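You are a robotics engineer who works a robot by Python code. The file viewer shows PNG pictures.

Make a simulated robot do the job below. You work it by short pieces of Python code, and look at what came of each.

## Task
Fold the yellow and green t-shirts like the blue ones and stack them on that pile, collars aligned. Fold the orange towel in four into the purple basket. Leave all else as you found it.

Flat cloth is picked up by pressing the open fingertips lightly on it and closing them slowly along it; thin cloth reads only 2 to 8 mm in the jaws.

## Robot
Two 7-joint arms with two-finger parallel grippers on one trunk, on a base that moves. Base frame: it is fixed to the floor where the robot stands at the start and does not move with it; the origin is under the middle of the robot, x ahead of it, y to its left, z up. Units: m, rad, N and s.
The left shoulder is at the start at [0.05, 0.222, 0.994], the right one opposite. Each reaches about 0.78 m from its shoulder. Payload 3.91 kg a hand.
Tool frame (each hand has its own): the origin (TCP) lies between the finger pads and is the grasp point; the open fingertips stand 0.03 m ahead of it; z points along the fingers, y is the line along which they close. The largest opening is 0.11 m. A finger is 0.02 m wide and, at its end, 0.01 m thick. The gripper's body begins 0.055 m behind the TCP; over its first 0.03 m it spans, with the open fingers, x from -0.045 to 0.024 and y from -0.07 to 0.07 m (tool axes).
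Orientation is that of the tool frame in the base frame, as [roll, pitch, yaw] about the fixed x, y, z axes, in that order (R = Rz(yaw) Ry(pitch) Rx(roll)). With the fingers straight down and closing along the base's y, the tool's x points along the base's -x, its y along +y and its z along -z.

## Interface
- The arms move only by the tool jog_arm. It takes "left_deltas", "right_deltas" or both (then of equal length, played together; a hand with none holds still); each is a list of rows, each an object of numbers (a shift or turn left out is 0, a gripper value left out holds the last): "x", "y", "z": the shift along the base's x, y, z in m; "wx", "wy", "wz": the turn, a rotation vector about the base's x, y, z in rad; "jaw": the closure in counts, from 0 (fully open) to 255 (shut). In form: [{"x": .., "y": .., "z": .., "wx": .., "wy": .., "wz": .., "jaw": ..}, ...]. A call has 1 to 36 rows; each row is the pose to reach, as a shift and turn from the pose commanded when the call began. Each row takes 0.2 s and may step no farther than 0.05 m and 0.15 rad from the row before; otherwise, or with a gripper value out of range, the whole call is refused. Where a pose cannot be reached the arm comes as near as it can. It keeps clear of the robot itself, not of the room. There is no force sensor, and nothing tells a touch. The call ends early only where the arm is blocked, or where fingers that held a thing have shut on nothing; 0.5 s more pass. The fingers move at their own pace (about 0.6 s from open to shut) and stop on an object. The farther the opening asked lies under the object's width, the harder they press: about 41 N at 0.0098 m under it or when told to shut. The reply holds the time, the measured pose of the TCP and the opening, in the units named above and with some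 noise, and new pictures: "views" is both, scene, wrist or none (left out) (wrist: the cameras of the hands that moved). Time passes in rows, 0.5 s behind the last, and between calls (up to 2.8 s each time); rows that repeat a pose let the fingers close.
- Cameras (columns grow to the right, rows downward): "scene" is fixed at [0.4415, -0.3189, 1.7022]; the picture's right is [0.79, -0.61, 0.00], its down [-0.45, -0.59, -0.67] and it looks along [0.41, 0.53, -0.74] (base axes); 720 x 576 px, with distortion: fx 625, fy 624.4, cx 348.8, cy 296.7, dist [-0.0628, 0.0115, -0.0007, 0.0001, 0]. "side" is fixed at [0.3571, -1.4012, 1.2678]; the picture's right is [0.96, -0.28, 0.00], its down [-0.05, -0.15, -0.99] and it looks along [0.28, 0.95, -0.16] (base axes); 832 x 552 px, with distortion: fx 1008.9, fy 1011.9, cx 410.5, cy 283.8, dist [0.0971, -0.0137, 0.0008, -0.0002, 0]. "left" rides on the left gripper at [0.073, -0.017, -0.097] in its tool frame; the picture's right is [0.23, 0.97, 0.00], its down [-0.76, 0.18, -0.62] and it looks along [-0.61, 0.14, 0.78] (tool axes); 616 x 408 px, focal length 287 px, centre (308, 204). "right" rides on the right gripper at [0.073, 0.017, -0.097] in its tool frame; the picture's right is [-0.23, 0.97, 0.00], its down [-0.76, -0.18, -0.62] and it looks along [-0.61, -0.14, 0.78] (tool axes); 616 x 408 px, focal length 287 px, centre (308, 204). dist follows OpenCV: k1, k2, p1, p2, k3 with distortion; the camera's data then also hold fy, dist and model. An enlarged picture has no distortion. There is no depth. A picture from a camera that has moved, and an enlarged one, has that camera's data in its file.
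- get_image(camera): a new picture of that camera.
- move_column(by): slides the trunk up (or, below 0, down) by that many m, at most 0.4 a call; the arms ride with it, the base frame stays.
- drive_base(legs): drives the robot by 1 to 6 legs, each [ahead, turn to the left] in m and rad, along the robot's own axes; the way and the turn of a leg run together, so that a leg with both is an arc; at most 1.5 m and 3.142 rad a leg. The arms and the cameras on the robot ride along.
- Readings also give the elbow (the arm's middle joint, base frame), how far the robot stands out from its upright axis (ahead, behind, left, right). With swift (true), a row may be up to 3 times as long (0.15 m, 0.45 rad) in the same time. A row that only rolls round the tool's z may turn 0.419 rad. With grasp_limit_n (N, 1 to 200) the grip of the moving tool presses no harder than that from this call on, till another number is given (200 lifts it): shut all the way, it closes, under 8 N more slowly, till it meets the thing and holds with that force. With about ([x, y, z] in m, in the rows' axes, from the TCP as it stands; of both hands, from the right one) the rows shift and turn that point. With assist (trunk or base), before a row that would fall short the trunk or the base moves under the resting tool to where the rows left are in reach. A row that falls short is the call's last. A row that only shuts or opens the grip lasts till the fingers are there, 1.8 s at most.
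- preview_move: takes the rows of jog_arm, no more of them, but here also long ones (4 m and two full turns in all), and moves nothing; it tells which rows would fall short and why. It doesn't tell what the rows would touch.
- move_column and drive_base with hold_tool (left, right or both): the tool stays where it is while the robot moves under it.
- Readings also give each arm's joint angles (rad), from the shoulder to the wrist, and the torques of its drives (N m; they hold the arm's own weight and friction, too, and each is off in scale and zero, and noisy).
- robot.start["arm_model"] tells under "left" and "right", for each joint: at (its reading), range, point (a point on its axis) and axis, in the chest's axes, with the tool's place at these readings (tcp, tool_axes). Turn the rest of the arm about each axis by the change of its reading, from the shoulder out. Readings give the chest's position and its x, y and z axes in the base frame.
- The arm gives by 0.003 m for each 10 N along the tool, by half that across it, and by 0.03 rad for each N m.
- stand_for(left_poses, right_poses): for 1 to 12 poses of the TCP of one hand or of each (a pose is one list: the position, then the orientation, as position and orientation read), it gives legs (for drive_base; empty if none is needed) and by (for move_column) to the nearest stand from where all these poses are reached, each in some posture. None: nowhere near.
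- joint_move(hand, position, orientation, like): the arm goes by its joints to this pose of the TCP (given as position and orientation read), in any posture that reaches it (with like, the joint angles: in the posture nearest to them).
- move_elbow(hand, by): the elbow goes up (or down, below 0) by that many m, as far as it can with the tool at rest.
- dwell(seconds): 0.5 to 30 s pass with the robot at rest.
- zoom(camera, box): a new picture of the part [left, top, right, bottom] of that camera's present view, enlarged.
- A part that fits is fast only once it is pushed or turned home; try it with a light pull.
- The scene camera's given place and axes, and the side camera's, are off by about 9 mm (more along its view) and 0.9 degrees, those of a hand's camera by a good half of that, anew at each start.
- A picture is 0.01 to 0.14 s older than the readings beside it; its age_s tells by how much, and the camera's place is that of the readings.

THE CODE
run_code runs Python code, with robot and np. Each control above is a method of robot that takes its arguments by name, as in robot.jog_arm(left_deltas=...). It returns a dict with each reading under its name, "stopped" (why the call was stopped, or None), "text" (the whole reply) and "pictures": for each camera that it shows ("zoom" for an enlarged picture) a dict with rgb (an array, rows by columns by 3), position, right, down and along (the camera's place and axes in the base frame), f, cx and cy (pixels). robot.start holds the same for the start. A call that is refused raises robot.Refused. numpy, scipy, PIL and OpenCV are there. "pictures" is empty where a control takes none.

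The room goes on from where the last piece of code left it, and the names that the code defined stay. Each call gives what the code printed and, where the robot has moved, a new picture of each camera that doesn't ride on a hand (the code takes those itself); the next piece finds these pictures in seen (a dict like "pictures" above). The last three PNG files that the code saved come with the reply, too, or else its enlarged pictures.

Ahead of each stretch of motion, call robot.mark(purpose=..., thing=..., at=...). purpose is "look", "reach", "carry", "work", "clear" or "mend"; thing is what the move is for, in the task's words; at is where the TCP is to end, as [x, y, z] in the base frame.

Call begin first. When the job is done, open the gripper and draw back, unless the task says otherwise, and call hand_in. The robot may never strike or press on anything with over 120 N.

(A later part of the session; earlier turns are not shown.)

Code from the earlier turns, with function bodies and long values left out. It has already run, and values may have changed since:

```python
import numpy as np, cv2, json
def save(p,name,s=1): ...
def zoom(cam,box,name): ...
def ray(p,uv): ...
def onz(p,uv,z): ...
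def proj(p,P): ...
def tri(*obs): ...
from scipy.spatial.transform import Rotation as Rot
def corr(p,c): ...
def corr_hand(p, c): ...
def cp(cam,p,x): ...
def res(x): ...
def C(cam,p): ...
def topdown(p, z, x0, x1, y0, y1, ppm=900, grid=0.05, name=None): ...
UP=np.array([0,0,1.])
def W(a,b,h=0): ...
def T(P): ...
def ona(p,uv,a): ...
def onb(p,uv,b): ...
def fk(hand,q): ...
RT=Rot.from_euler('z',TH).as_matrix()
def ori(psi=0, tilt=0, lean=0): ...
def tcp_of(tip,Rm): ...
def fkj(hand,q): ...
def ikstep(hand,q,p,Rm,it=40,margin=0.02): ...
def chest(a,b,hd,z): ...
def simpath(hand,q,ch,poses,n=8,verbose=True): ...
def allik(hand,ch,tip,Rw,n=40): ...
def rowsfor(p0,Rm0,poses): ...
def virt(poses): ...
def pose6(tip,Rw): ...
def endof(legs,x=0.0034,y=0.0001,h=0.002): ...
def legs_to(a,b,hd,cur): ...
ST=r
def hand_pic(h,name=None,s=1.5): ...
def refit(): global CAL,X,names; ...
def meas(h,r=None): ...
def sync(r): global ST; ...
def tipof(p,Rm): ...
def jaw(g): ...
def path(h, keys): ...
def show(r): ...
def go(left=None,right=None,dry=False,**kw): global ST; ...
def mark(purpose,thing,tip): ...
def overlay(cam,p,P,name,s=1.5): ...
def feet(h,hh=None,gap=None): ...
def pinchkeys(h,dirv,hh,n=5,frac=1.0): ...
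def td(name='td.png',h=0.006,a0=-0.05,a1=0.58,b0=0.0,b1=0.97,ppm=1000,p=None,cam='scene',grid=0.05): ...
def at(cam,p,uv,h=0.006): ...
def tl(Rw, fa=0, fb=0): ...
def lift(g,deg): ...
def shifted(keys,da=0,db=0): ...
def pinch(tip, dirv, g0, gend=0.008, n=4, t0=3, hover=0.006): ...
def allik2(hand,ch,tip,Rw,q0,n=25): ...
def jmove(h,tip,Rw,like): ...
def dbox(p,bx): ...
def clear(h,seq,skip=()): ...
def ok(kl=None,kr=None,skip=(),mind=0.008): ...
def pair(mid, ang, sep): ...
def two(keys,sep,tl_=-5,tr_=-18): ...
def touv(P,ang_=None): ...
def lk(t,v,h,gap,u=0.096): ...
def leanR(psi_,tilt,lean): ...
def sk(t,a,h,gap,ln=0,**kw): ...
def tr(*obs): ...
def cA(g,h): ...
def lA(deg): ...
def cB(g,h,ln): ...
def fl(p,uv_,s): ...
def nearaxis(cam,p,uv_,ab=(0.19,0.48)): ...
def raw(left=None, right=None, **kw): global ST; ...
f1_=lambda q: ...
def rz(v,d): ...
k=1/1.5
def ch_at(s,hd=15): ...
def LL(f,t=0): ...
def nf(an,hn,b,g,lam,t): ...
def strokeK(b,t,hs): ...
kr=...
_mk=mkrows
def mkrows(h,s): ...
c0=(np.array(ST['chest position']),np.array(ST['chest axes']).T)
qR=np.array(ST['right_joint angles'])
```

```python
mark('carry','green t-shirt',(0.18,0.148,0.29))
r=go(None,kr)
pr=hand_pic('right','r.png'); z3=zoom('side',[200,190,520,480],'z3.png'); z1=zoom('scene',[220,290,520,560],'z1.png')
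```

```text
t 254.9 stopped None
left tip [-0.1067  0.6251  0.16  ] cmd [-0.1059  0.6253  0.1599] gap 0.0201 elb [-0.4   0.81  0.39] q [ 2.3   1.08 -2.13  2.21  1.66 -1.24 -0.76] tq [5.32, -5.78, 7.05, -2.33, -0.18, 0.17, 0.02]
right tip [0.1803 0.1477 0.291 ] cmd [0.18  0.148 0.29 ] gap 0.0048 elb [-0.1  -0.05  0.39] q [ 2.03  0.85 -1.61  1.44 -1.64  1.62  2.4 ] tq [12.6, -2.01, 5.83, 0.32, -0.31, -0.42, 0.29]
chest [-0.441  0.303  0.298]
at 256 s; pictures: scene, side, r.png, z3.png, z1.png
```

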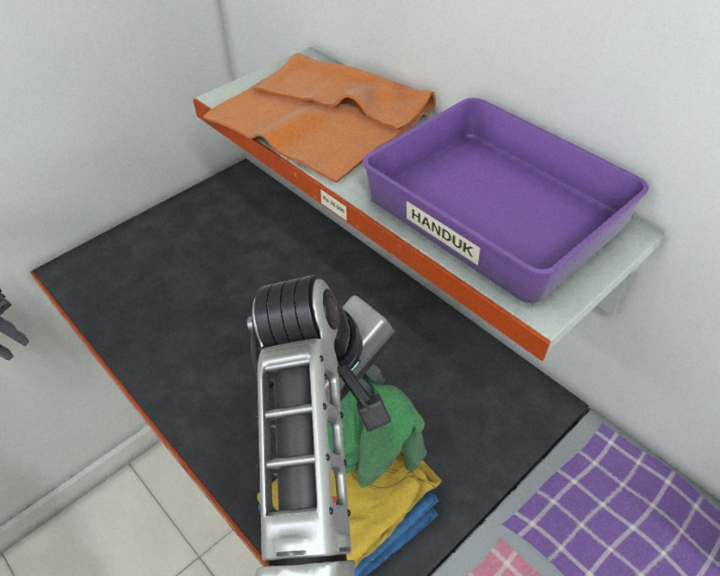

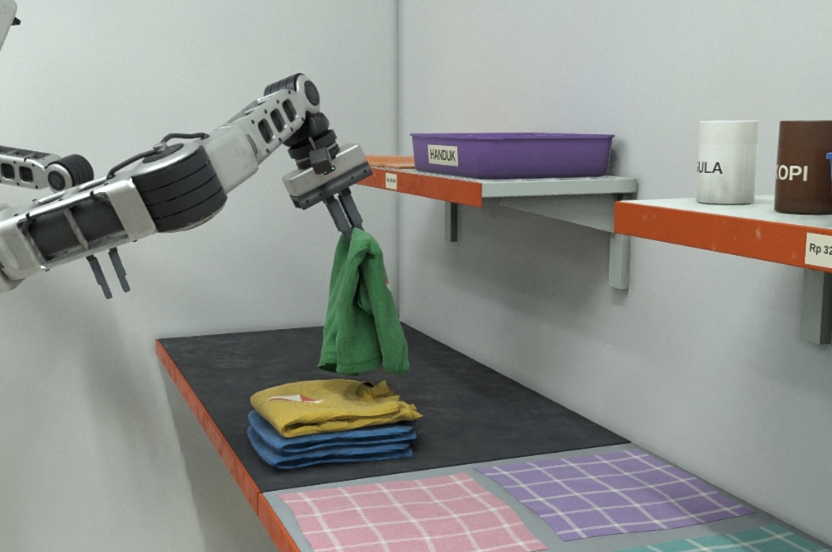

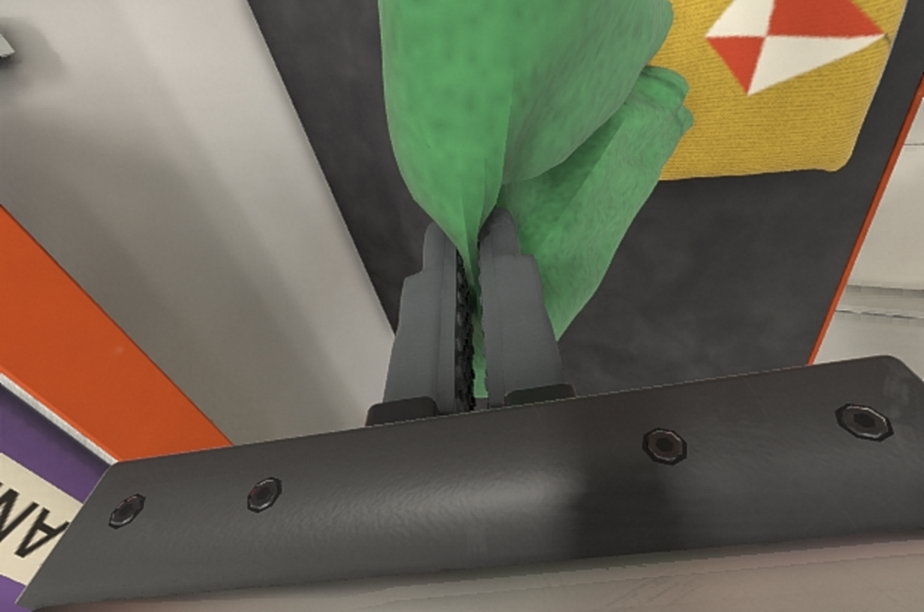

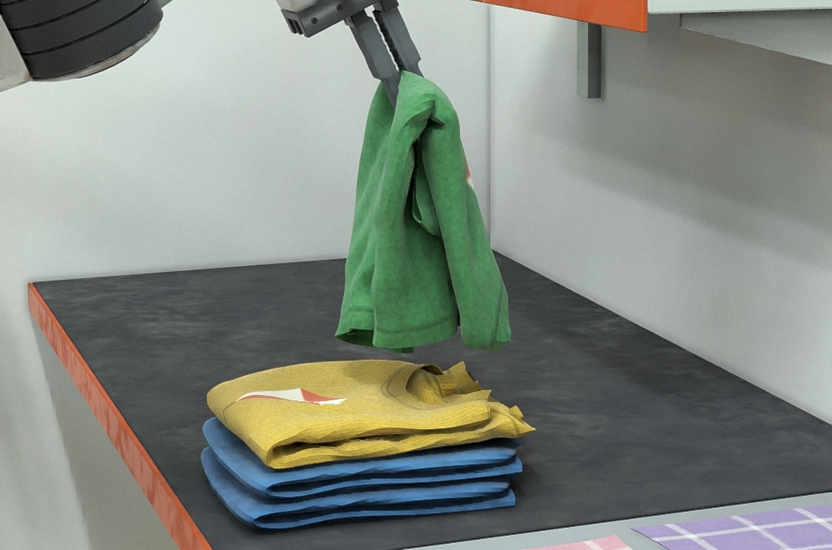

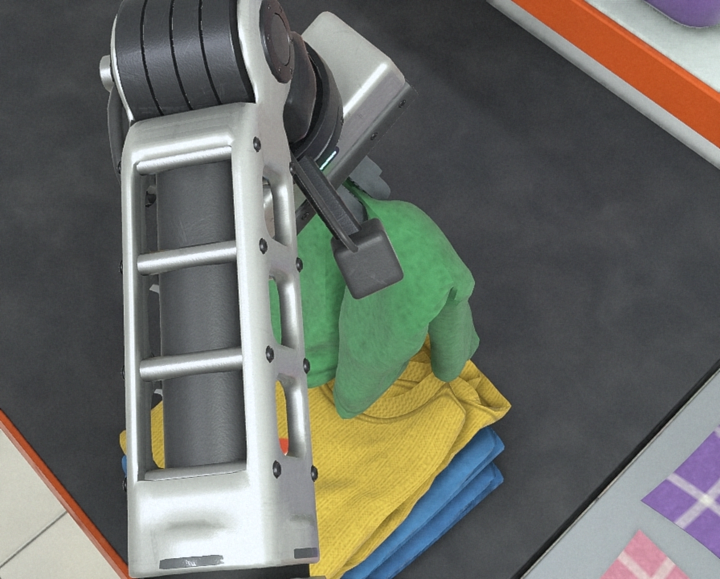

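```python
z3=zoom('side',[280,215,460,390],'z3.png'); z1=zoom('scene',[310,360,460,500],'z1.png')
pl=hand_pic('left','l.png')
```

```text
at 261 s; pictures: z3.png, z1.png, l.png
```

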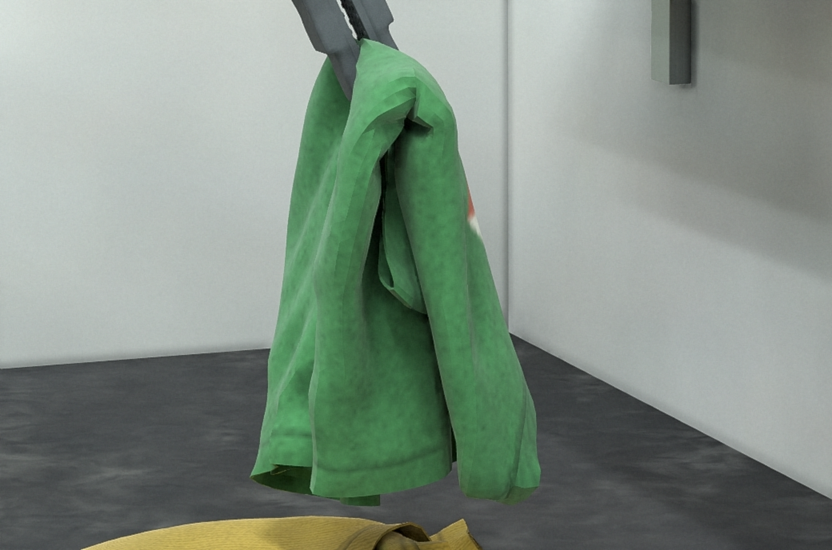

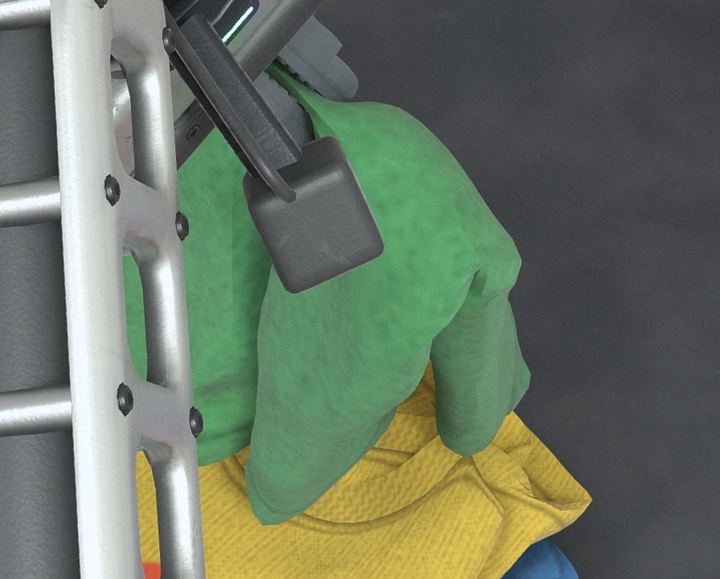

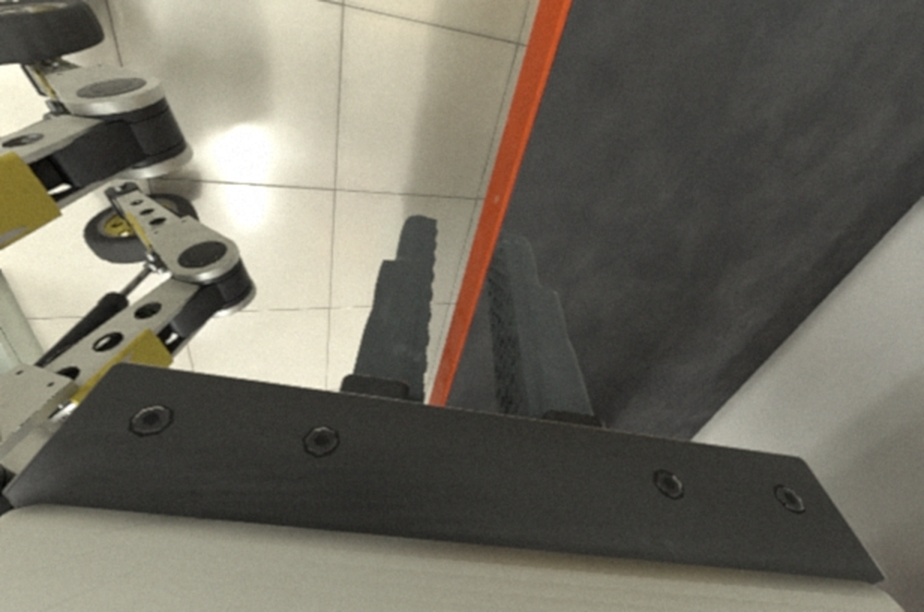

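```python
for nm,u,v in[('hemfoldR',(262,521),(313,492)),('flapedge',(398,413),(450,470)),('shoulderR',(465,455),(478,497)),('shoulderR2',(528,385),(538,487)),('foldcornerR',(488,275),(418,112))]:
    print(nm,tr(('scene',z1,u),('side',z3,v)))
for nm,u,v in[('hemL1',(692,122),(251,476)),('hemL2',(686,85),(262,470)),('hemfoldR',(672,20),(313,492))]:
    print(nm,tr(('right',pr,(u[0]*k,u[1]*k)),('side',z3,v)))
print(onb(C('side',z3),(378,504),0.2).round(3))
zr=zoom('right',[230,0,500,240],'zr.png')
```

```text
hemfoldR (array([0.139, 0.122, 0.116]), [0.0001, 0.0001])
flapedge (array([0.199, 0.117, 0.121]), [0.0028, 0.0028])
shoulderR (array([0.205, 0.094, 0.114]), [0.0012, 0.0012])
shoulderR2 (array([0.237, 0.096, 0.115]), [0.0004, 0.0004])
foldcornerR (array([0.174, 0.073, 0.292]), [0.0017, 0.0017])
hemL1 (array([0.125, 0.178, 0.112]), [0.0011, 0.0011])
hemL2 (array([0.126, 0.156, 0.119]), [0.0017, 0.0017])
hemfoldR (array([0.138, 0.124, 0.115]), [0.0008, 0.0008])
[0.195 0.2   0.086]
at 263 s; pictures: zr.png
```

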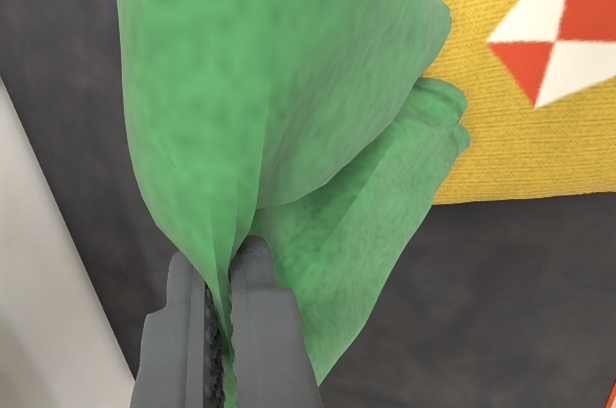

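```python
kr=[(4,(0.225,0.148,0.288),tl(ori(-270),44),None),(8,(0.262,0.148,0.28),tl(ori(-270),62),None)]
if ok(None,kr):
    mark('carry','green t-shirt',(0.262,0.148,0.28))
    r=go(None,kr)
    pr=hand_pic('right','r.png'); z3=zoom('side',[260,200,540,460],'z3.png'); z1=zoom('scene',[330,290,530,480],'z1.png')
```

```text
t 265.4 stopped None
left tip [-0.1067  0.625   0.16  ] cmd [-0.1059  0.6253  0.1599] gap 0.0201 elb [-0.4   0.81  0.39] q [ 2.3   1.08 -2.13  2.21  1.66 -1.24 -0.76] tq [5.37, -6.03, 7.06, -2.43, -0.21, 0.18, 0.01]
right tip [0.2619 0.148  0.2806] cmd [0.262 0.148 0.28 ] gap 0.0048 elb [-0.11 -0.08  0.35] q [ 1.9   0.98 -1.73  1.71 -2.33  1.12  2.76] tq [12.79, -1.04, 6.84, -0.15, -0.77, -0.51, 0.17]
chest [-0.441  0.303  0.297]
at 267 s; pictures: scene, side, r.png, z3.png, z1.png
```

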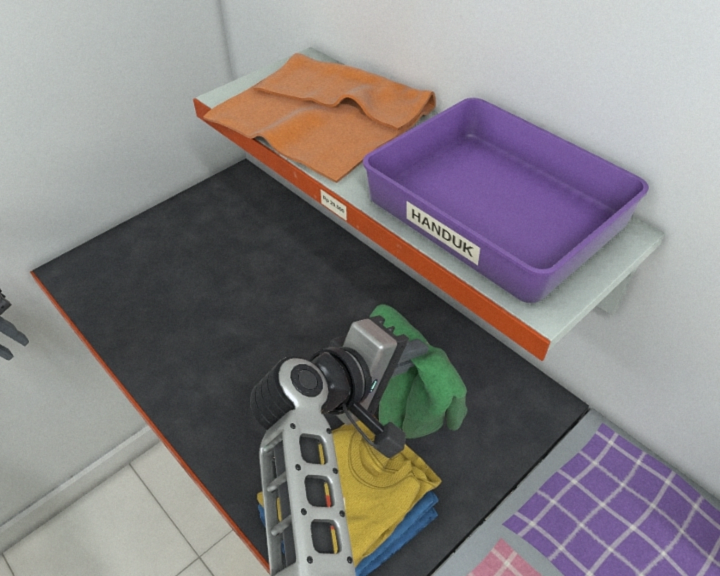

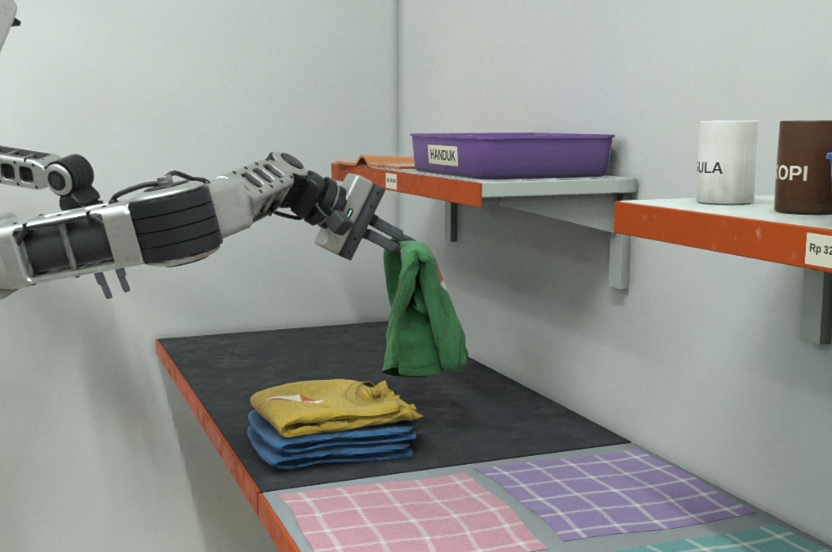

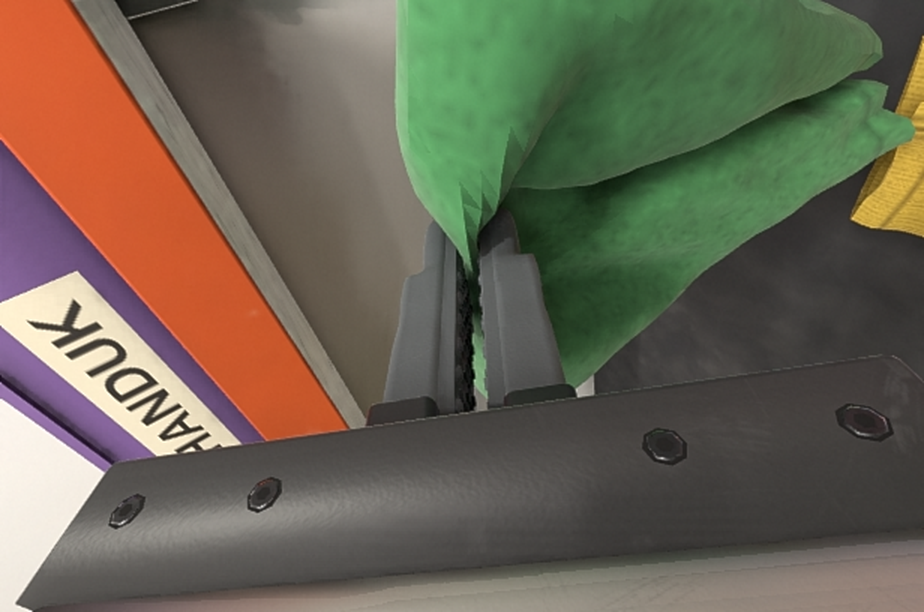

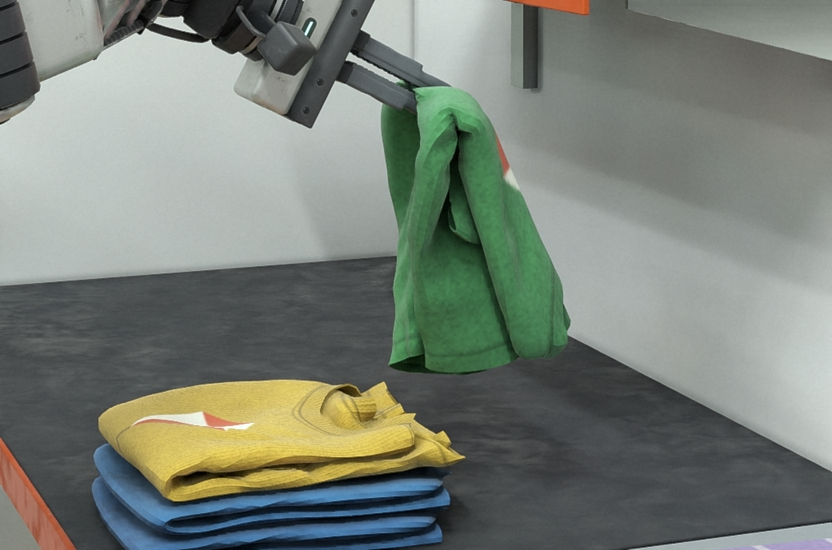

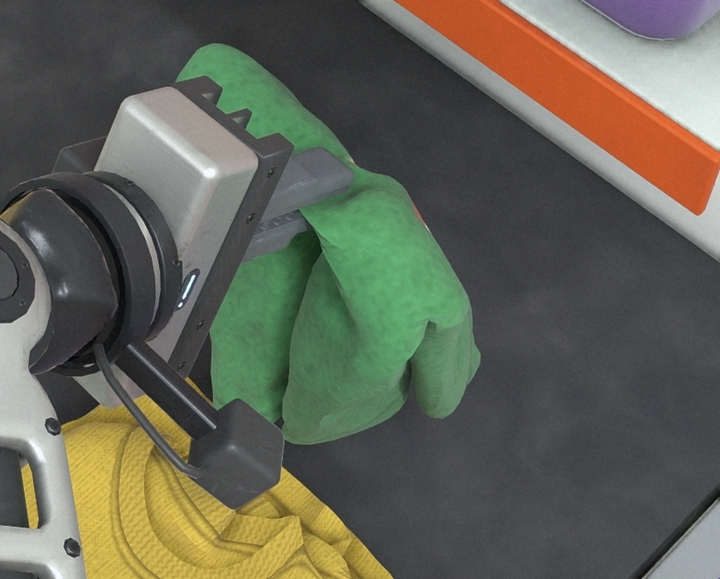

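```python
c0=(np.array(ST['chest position']),np.array(ST['chest axes']).T); qR=np.array(ST['right_joint angles'])
def RR(ps,lam): return Rot.from_rotvec(np.radians(ps+270)*UP).as_matrix()@tl(ori(-270),lam)
for ps in(-270,-260):
    kr=[(4,(0.285,0.27,0.265),RR((ps-270)/2,58),None),(9,(0.31,0.39,0.22),RR(ps,54),None),(12,(0.29,0.40,0.165),RR(ps,50),None),(16,(0.205,0.395,0.115),RR(ps,44),None),(20,(0.12,0.39,0.075),RR(ps,38),None),(23,(0.075,0.387,0.05),RR(ps,35),None)]
    simpath('right',qR,c0,[(k_[1],k_[2]) for k_ in kr]); print(ps,ok(None,kr))
```

```text
r [0.28 0.27 0.26] err 0.000 q [ 1.85  0.58 -1.72  1.41 -2.28  1.19  2.83] elb [-0.05  0.03  0.36] maxb 0.03 wr [0.1  0.27 0.38]
r [0.31 0.39 0.22] err 0.000 q [ 1.73  0.12 -1.71  0.84 -2.22  1.11  2.75] elb [-0.05  0.16  0.34] maxb 0.16 wr [0.13 0.39 0.35]
r [0.29 0.4  0.16] err 0.000 q [ 1.66  0.12 -1.72  0.9  -2.23  1.13  2.82] elb [-0.04  0.16  0.32] maxb 0.16 wr [0.12 0.4  0.31]
r [0.2  0.4  0.12] err 0.000 q [ 1.52  0.26 -1.57  1.33 -2.38  1.38  2.98] elb [-0.04  0.12  0.28] maxb 0.16 wr [0.05 0.39 0.27]
r [0.12 0.39 0.08] err 0.000 q [ 1.22  0.29 -1.29  1.62 -2.57  1.68  2.98] elb [-0.05  0.11  0.2 ] maxb 0.12 wr [-0.02  0.39  0.25]
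r [0.08 0.39 0.05] err 0.000 q [ 1.06  0.28 -1.19  1.74 -2.67  1.8   2.98] elb [-0.07  0.11  0.16] maxb 0.11 wr [-0.05  0.39  0.23]
right near {'shelf': (0.029, 'body', 8)}
-270 True
r [0.28 0.27 0.26] err 0.000 q [ 1.85  0.63 -1.71  1.44 -2.26  1.11  2.75] elb [-0.06  0.01  0.36] maxb 0.01 wr [0.1  0.25 0.38]
r [0.31 0.39 0.22] err 0.000 q [ 1.73  0.23 -1.7   0.96 -2.17  0.99  2.62] elb [-0.04  0.13  0.34] maxb 0.13 wr [0.13 0.36 0.35]
r [0.29 0.4  0.16] err 0.000 q [ 1.67  0.22 -1.72  1.01 -2.18  1.    2.69] elb [-0.04  0.13  0.32] maxb 0.13 wr [0.12 0.37 0.31]
r [0.2  0.4  0.12] err 0.000 q [ 1.65  0.34 -1.76  1.41 -2.23  1.17  2.93] elb [-0.04  0.1   0.31] maxb 0.13 wr [0.05 0.37 0.27]
r [0.12 0.39 0.08] err 0.000 q [ 1.4   0.4  -1.52  1.69 -2.38  1.45  2.98] elb [-0.04  0.08  0.25] maxb 0.09 wr [-0.01  0.37  0.25]
r [0.08 0.39 0.05] err 0.000 q [ 1.22  0.4  -1.39  1.81 -2.48  1.6   2.98] elb [-0.05  0.08  0.2 ] maxb 0.08 wr [-0.05  0.36  0.23]
right near {'shelf': (0.025, 'body', 8)}
-260 True
at 269 s; pictures: scene, side
```

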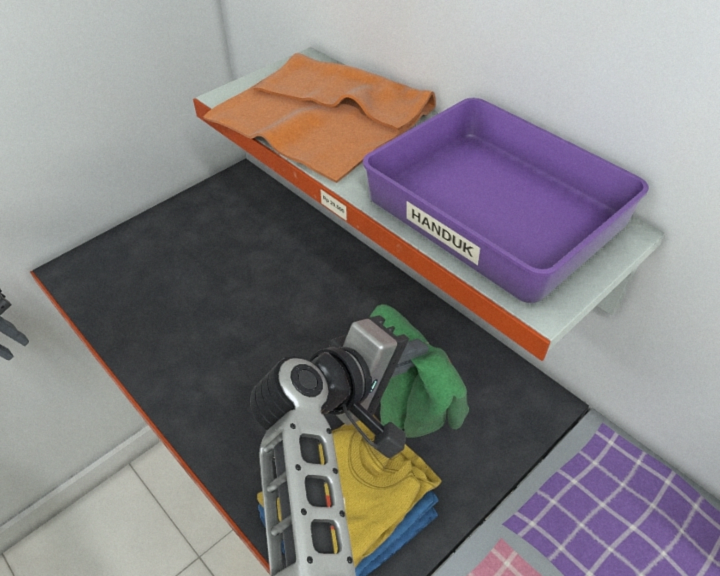

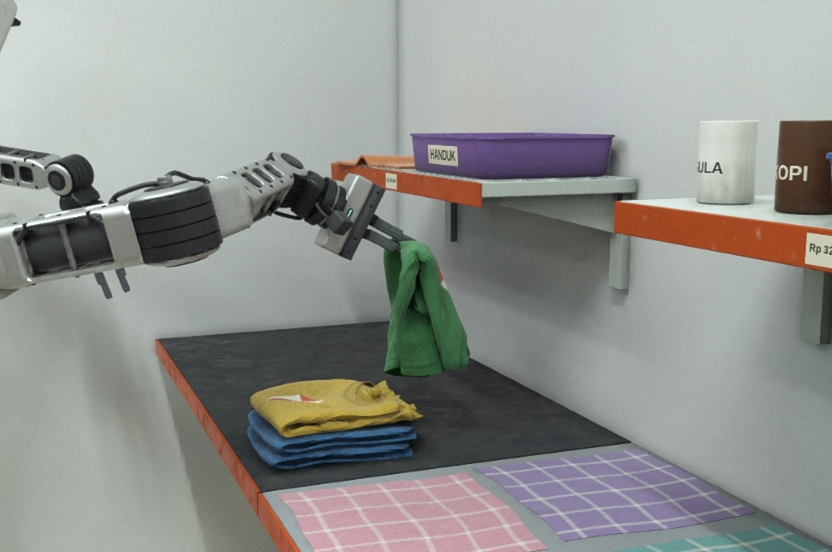

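```python
ps=-266
kr=[(4,(0.285,0.27,0.265),RR(-268,58),None),(9,(0.315,0.39,0.215),RR(ps,54),None),(12,(0.29,0.40,0.165),RR(ps,50),None),(16,(0.205,0.397,0.125),RR(ps,45),None),(20,(0.12,0.393,0.09),RR(ps,40),None)]
if ok(None,kr):
    mark('mend','green t-shirt',(0.12,0.393,0.09))
    r=go(None,kr)
    pr=hand_pic('right','r.png'); z3=zoom('side',[220,290,460,440],'z3.png'); z1=zoom('scene',[190,290,390,470],'z1.png')
```

```text
right near {'shelf': (0.026, 'body', 8)}
t 273.2 stopped None
left tip [-0.1068  0.6251  0.1601] cmd [-0.1059  0.6253  0.1599] gap 0.0201 elb [-0.4   0.81  0.39] q [ 2.3   1.08 -2.13  2.21  1.66 -1.24 -0.76] tq [5.54, -6.07, 7.07, -2.37, -0.2, 0.19, 0.03]
right tip [0.1205 0.3923 0.0909] cmd [0.12  0.393 0.09 ] gap 0.0048 elb [-0.04  0.1   0.23] q [ 1.33  0.34 -1.4   1.67 -2.48  1.6   3.01] tq [13.92, 0.01, 6.01, 2.74, -0.41, -0.12, 0.2]
chest [-0.441  0.303  0.297]
at 274 s; pictures: scene, side, r.png, z3.png, z1.png
```

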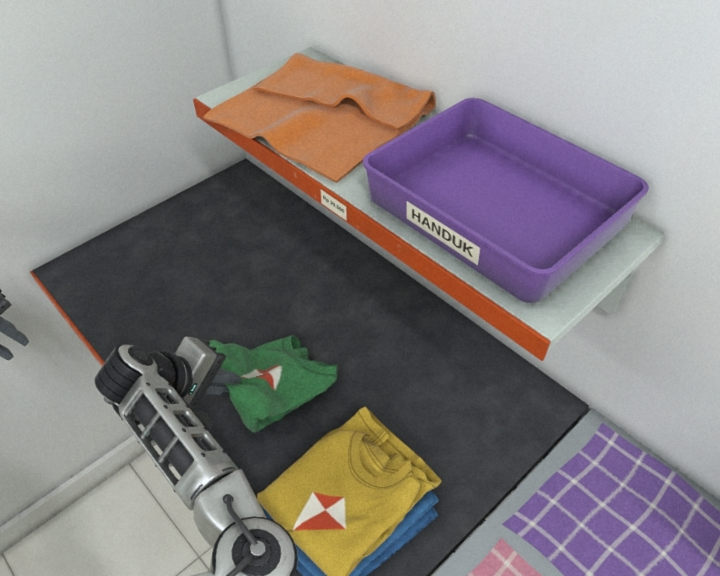

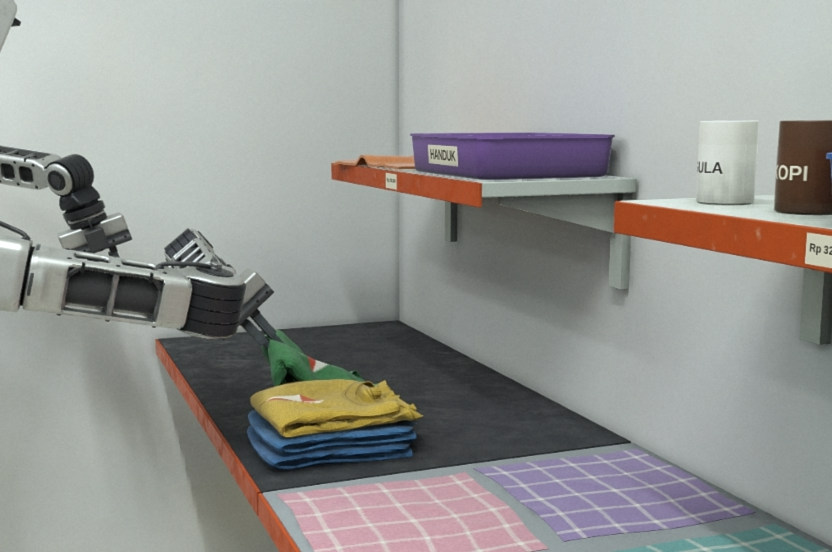

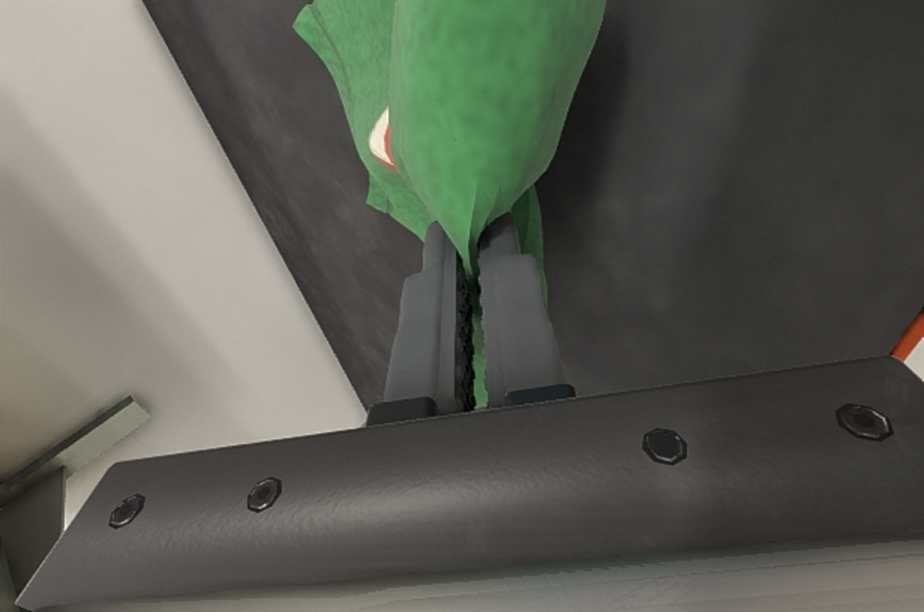

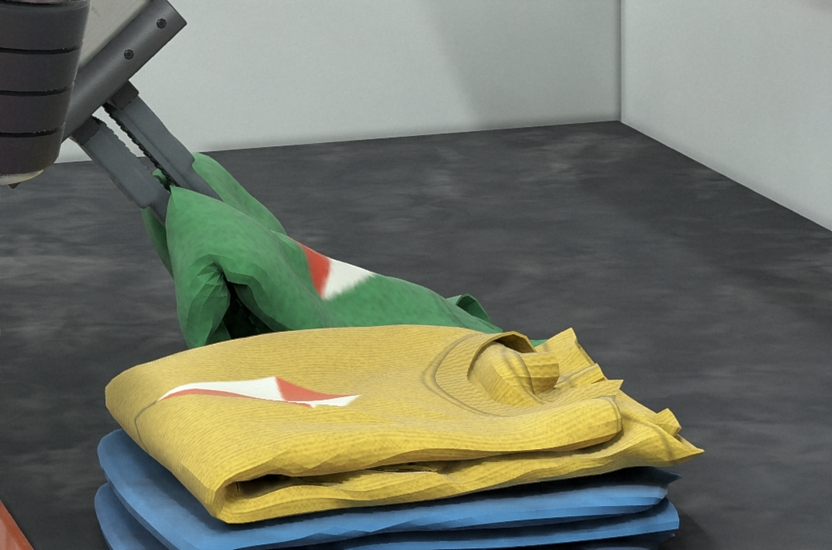

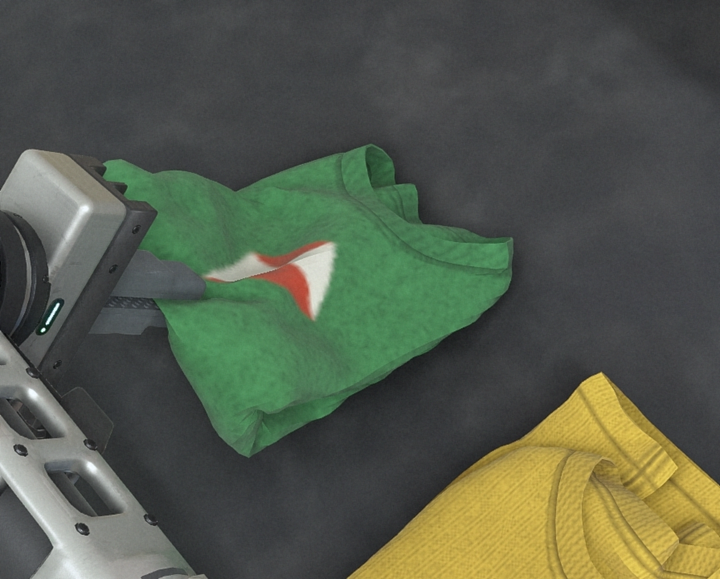

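```python
td('td.png',h=0.025,a0=0.0,a1=0.40,b0=0.2,b1=0.6,ppm=2000)
z1=zoom('scene',[200,325,350,445],'z1.png')
zr=zoom('right',[150,0,420,230],'zr.png')
```

```text
at 274 s; pictures: td.png, z1.png, zr.png
```

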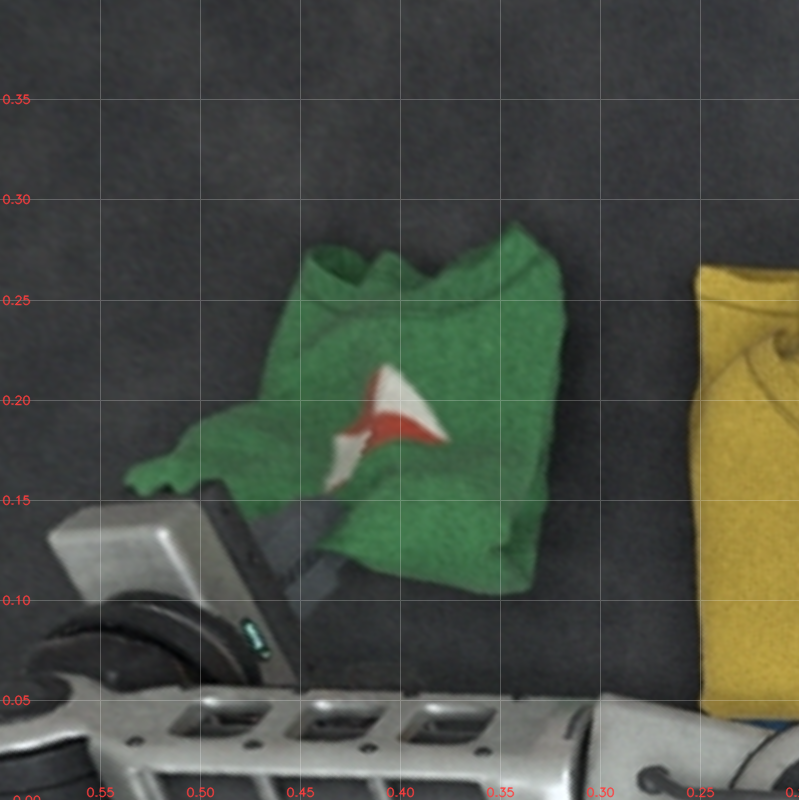

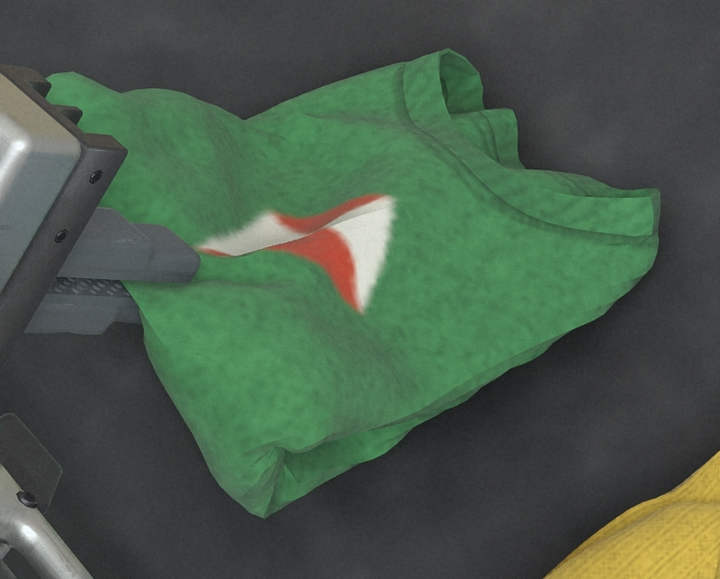

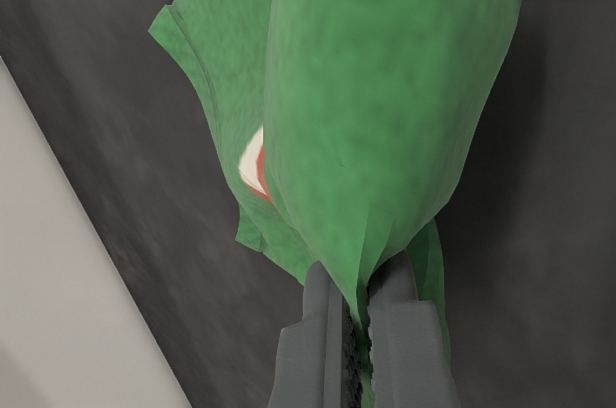

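```python
c0=(np.array(ST['chest position']),np.array(ST['chest axes']).T); qR=np.array(ST['right_joint angles'])
for ps in(-262,-255):
    kr=[(4,(0.04,0.37,0.15),RR(-264,30),None),(8,(-0.06,0.35,0.195),RR(ps,16),None),(10,(-0.085,0.345,0.18),RR(ps,10),None),(14,(-0.08,0.345,0.085),RR(ps,5),None)]
    kl=[(8,(-0.06,0.58,0.15),LL(15,0),0.04),(14,None,None,None)]
    simpath('right',qR,c0,[(k_[1],k_[2]) for k_ in kr]); print(ps,ok(kl,kr))
```

```text
r [0.04 0.37 0.15] err 0.000 q [ 1.3   0.34 -1.13  1.91 -2.28  1.95  2.98] elb [-0.04  0.09  0.23] maxb 0.09 wr [-0.07  0.36  0.34]
r [-0.06  0.35  0.2 ] err 0.056 q [ 1.5   0.43 -1.11  1.94 -1.74  1.95  2.98] elb [-0.04  0.07  0.29] maxb 0.09 wr [-0.07  0.33  0.41]
r [-0.08  0.34  0.18] err 0.066 q [ 1.46  0.44 -1.11  1.94 -1.66  1.95  2.98] elb [-0.04  0.07  0.27] maxb 0.07 wr [-0.07  0.33  0.39]
r [-0.08  0.34  0.08] err 0.064 q [ 1.09  0.42 -1.06  1.99 -1.95  1.95  2.98] elb [-0.06  0.07  0.18] maxb 0.07 wr [-0.07  0.33  0.29]
right hand would fall short: row 5, 6, 7, 8, 9, 10, 11, 12, 13, 14 (row 5: joint 6, 7 at its end (1 is at the shoulder); short by 0.007 m and 0.017 rad; another posture of the arm reaches the last pose; with assist the robot looks for a place from which the rows are in reach)
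-262 False
r [0.04 0.37 0.15] err 0.000 q [ 1.3   0.34 -1.13  1.91 -2.28  1.95  2.98] elb [-0.04  0.09  0.23] maxb 0.09 wr [-0.07  0.36  0.34]
r [-0.06  0.35  0.2 ] err 0.031 q [ 1.5   0.43 -1.11  2.   -1.72  1.95  2.98] elb [-0.04  0.07  0.29] maxb 0.09 wr [-0.09  0.33  0.41]
r [-0.08  0.34  0.18] err 0.042 q [ 1.47  0.43 -1.11  2.   -1.64  1.95  2.98] elb [-0.04  0.07  0.28] maxb 0.07 wr [-0.09  0.33  0.4 ]
r [-0.08  0.34  0.08] err 0.040 q [ 1.14  0.41 -1.11  2.03 -1.9   1.95  2.98] elb [-0.06  0.07  0.19] maxb 0.07 wr [-0.08  0.34  0.3 ]
right hand would fall short: row 6, 7, 8, 9, 10, 11, 12, 13, 14 (row 6: joint 6, 7 at its end (1 is at the shoulder); short by 0.023 m and 0.052 rad; another posture of the arm reaches the last pose; with assist the robot looks for a place from which the rows are in reach)
-255 False
at 274 s; pictures: scene, side
```

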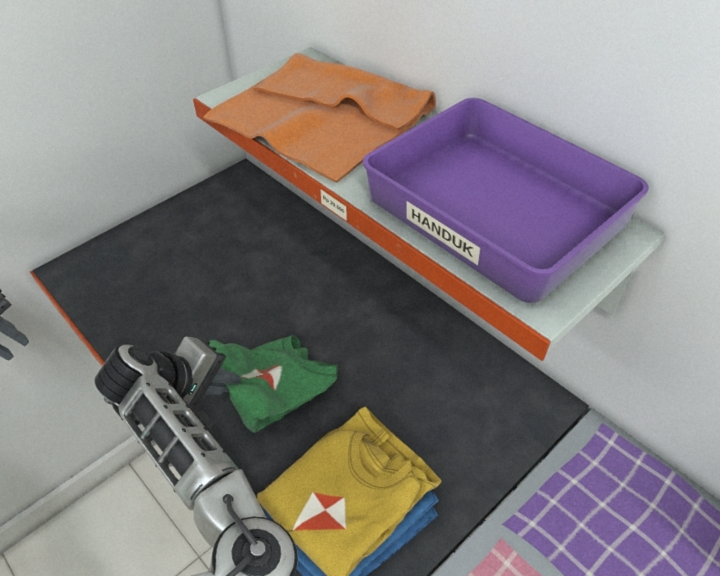

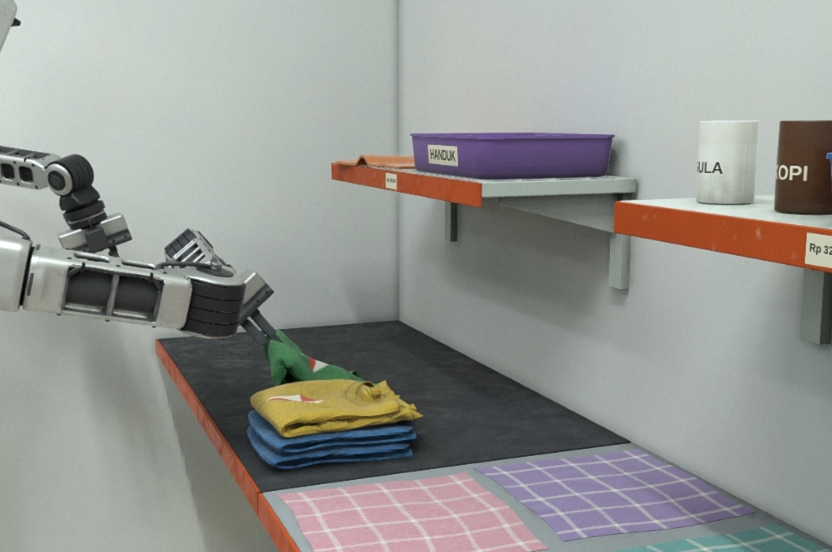

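```python
kr=[(3,(0.09,0.39,0.058),RR(-266,36),None),(5,(0.08,0.389,0.036),RR(-266,35),None),(7,(0.08,0.389,0.038),None,0.035),(10,(0.03,0.385,0.085),RR(-258,30),0.045),(16,(0.035,0.37,0.105),RR(-212,20),0.05)]
kr+=[(22,(0.045,0.355,0.10),tl(ori(-165),12),None),(31,(0.06,0.335,0.075),tl(ori(-90,-7),11),None)]
kl=[(16,(-0.04,0.58,0.14),LL(15,2),0.04),(31,(0.06,0.47,0.075),tl(ori(-90,7),11),0.05)]
if ok(kl,kr):
    mark('mend','green t-shirt',(0.06,0.335,0.075))
    r=go(kl,kr)
    pl=hand_pic('left','l.png'); pr=hand_pic('right','r.png')
    td('td.png',h=0.025,a0=0.0,a1=0.40,b0=0.2,b1=0.6,ppm=2000)
```

```text
right step 0.032 rot 0.150
at 274 s; pictures: scene, side
```

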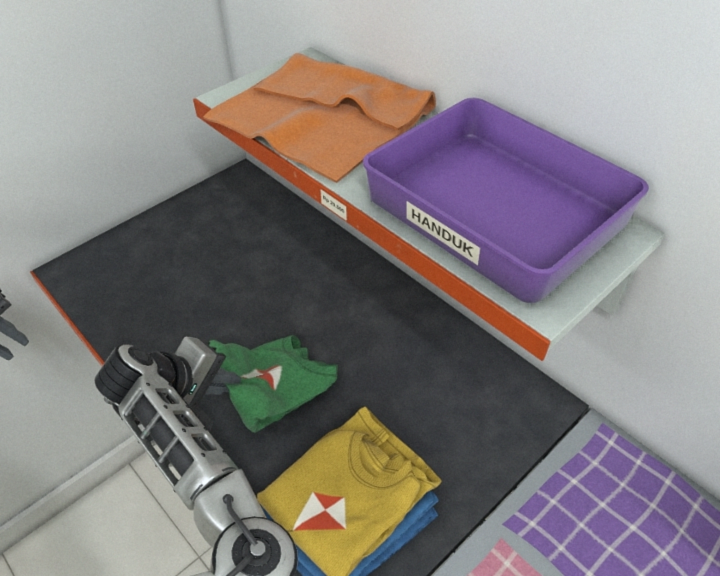

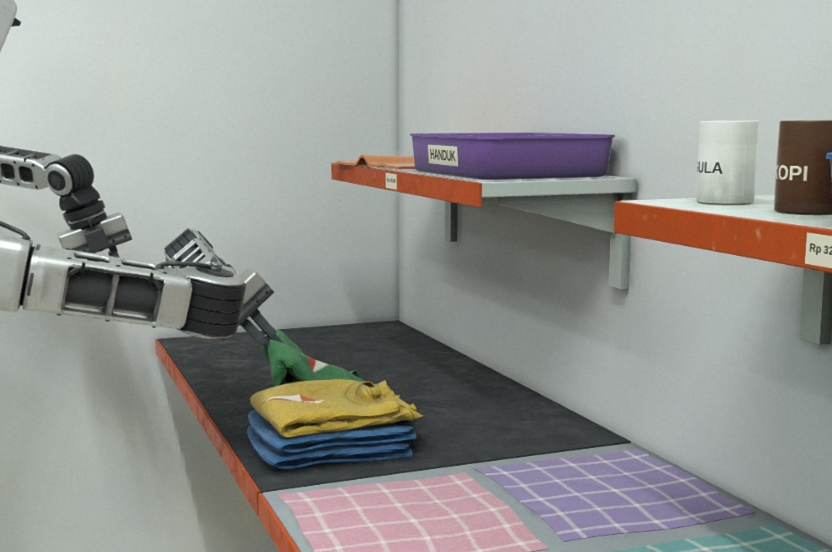

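```python
kr=[(3,(0.09,0.39,0.058),RR(-266,36),None),(5,(0.08,0.389,0.036),RR(-266,35),None),(7,(0.08,0.389,0.038),None,0.035),(10,(0.03,0.385,0.085),RR(-258,30),0.045),(16,(0.035,0.37,0.105),RR(-212,20),0.05)]
kr+=[(23,(0.045,0.355,0.10),tl(ori(-165),12),None),(33,(0.06,0.335,0.075),tl(ori(-90,-7),11),None)]
kl=[(18,(-0.04,0.58,0.14),LL(15,2),0.04),(33,(0.06,0.47,0.075),tl(ori(-90,7),11),0.05)]
if ok(kl,kr):
    mark('mend','green t-shirt',(0.06,0.335,0.075))
    r=go(kl,kr)
    pl=hand_pic('left','l.png'); pr=hand_pic('right','r.png')
    td('td.png',h=0.025,a0=0.0,a1=0.40,b0=0.2,b1=0.6,ppm=2000)
```

```text
t 281.3 stopped None
left tip [0.0597 0.4701 0.0757] cmd [0.06  0.47  0.075] gap 0.051 elb [-0.2   0.67  0.37] q [ 1.84  0.31 -2.    1.43  1.84 -1.06 -0.81] tq [9.55, 0.26, 7.78, -2.52, 0.05, 0.12, 0.02]
right tip [0.0601 0.3349 0.0754] cmd [0.06  0.335 0.075] gap 0.0507 elb [-0.05  0.03  0.26] q [ 1.42  0.57 -1.4   1.74 -1.85  1.52 -0.18] tq [13.9, 0.85, 5.86, 2.2, -0.09, -0.31, 0.27]
chest [-0.441  0.303  0.297]
at 281 s; pictures: scene, side, l.png, r.png, td.png
```

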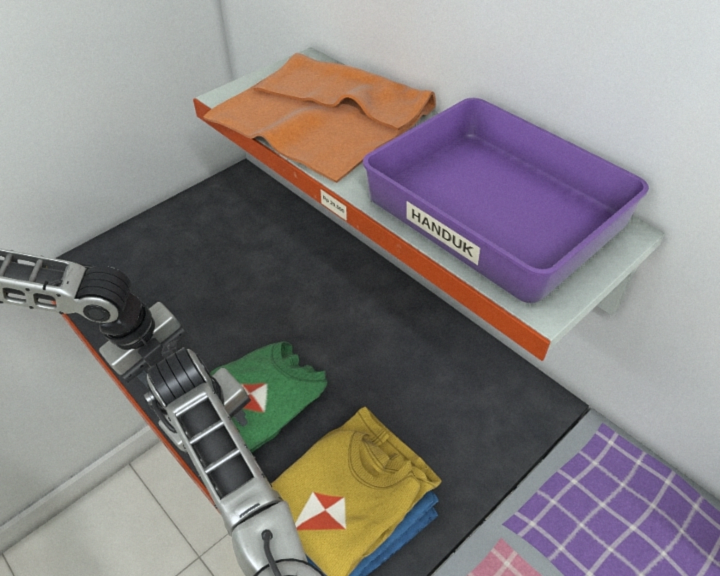

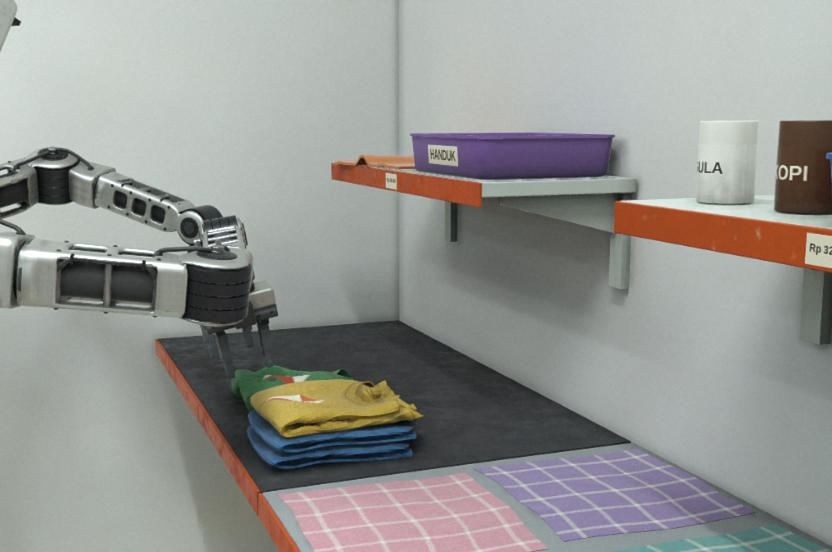

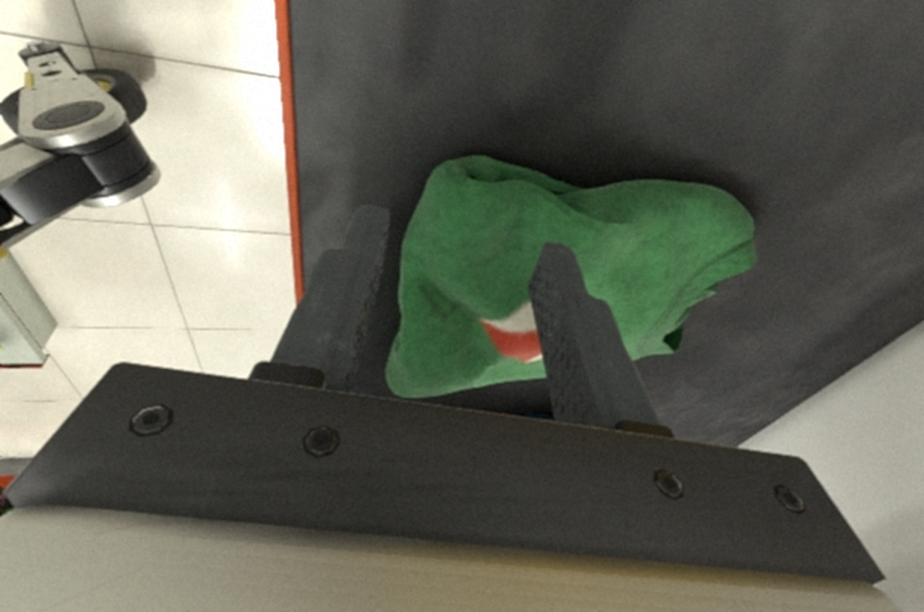

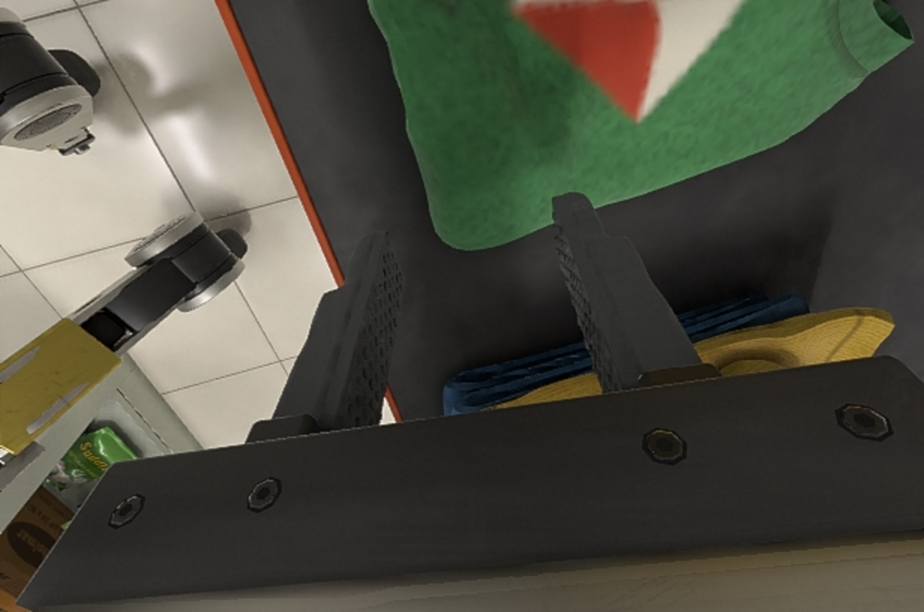

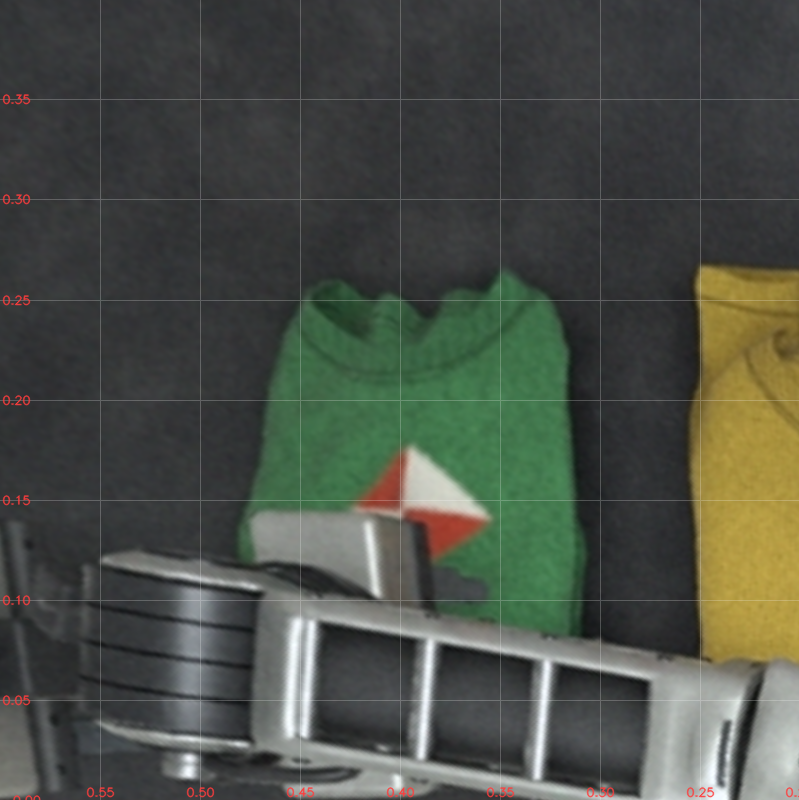

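```python
td('td1.png',h=0.02,a0=0.0,a1=0.32,b0=0.25,b1=0.55,ppm=2400,p=pl,cam='left',grid=0.02)
td('td2.png',h=0.02,a0=0.0,a1=0.32,b0=0.25,b1=0.55,ppm=2400,p=pr,cam='right',grid=0.02)
z1=zoom('scene',[205,325,345,455],'z1.png')
z3=zoom('side',[215,345,385,440],'z3.png')
```

```text
at 281 s; pictures: td2.png, z1.png, z3.png
```

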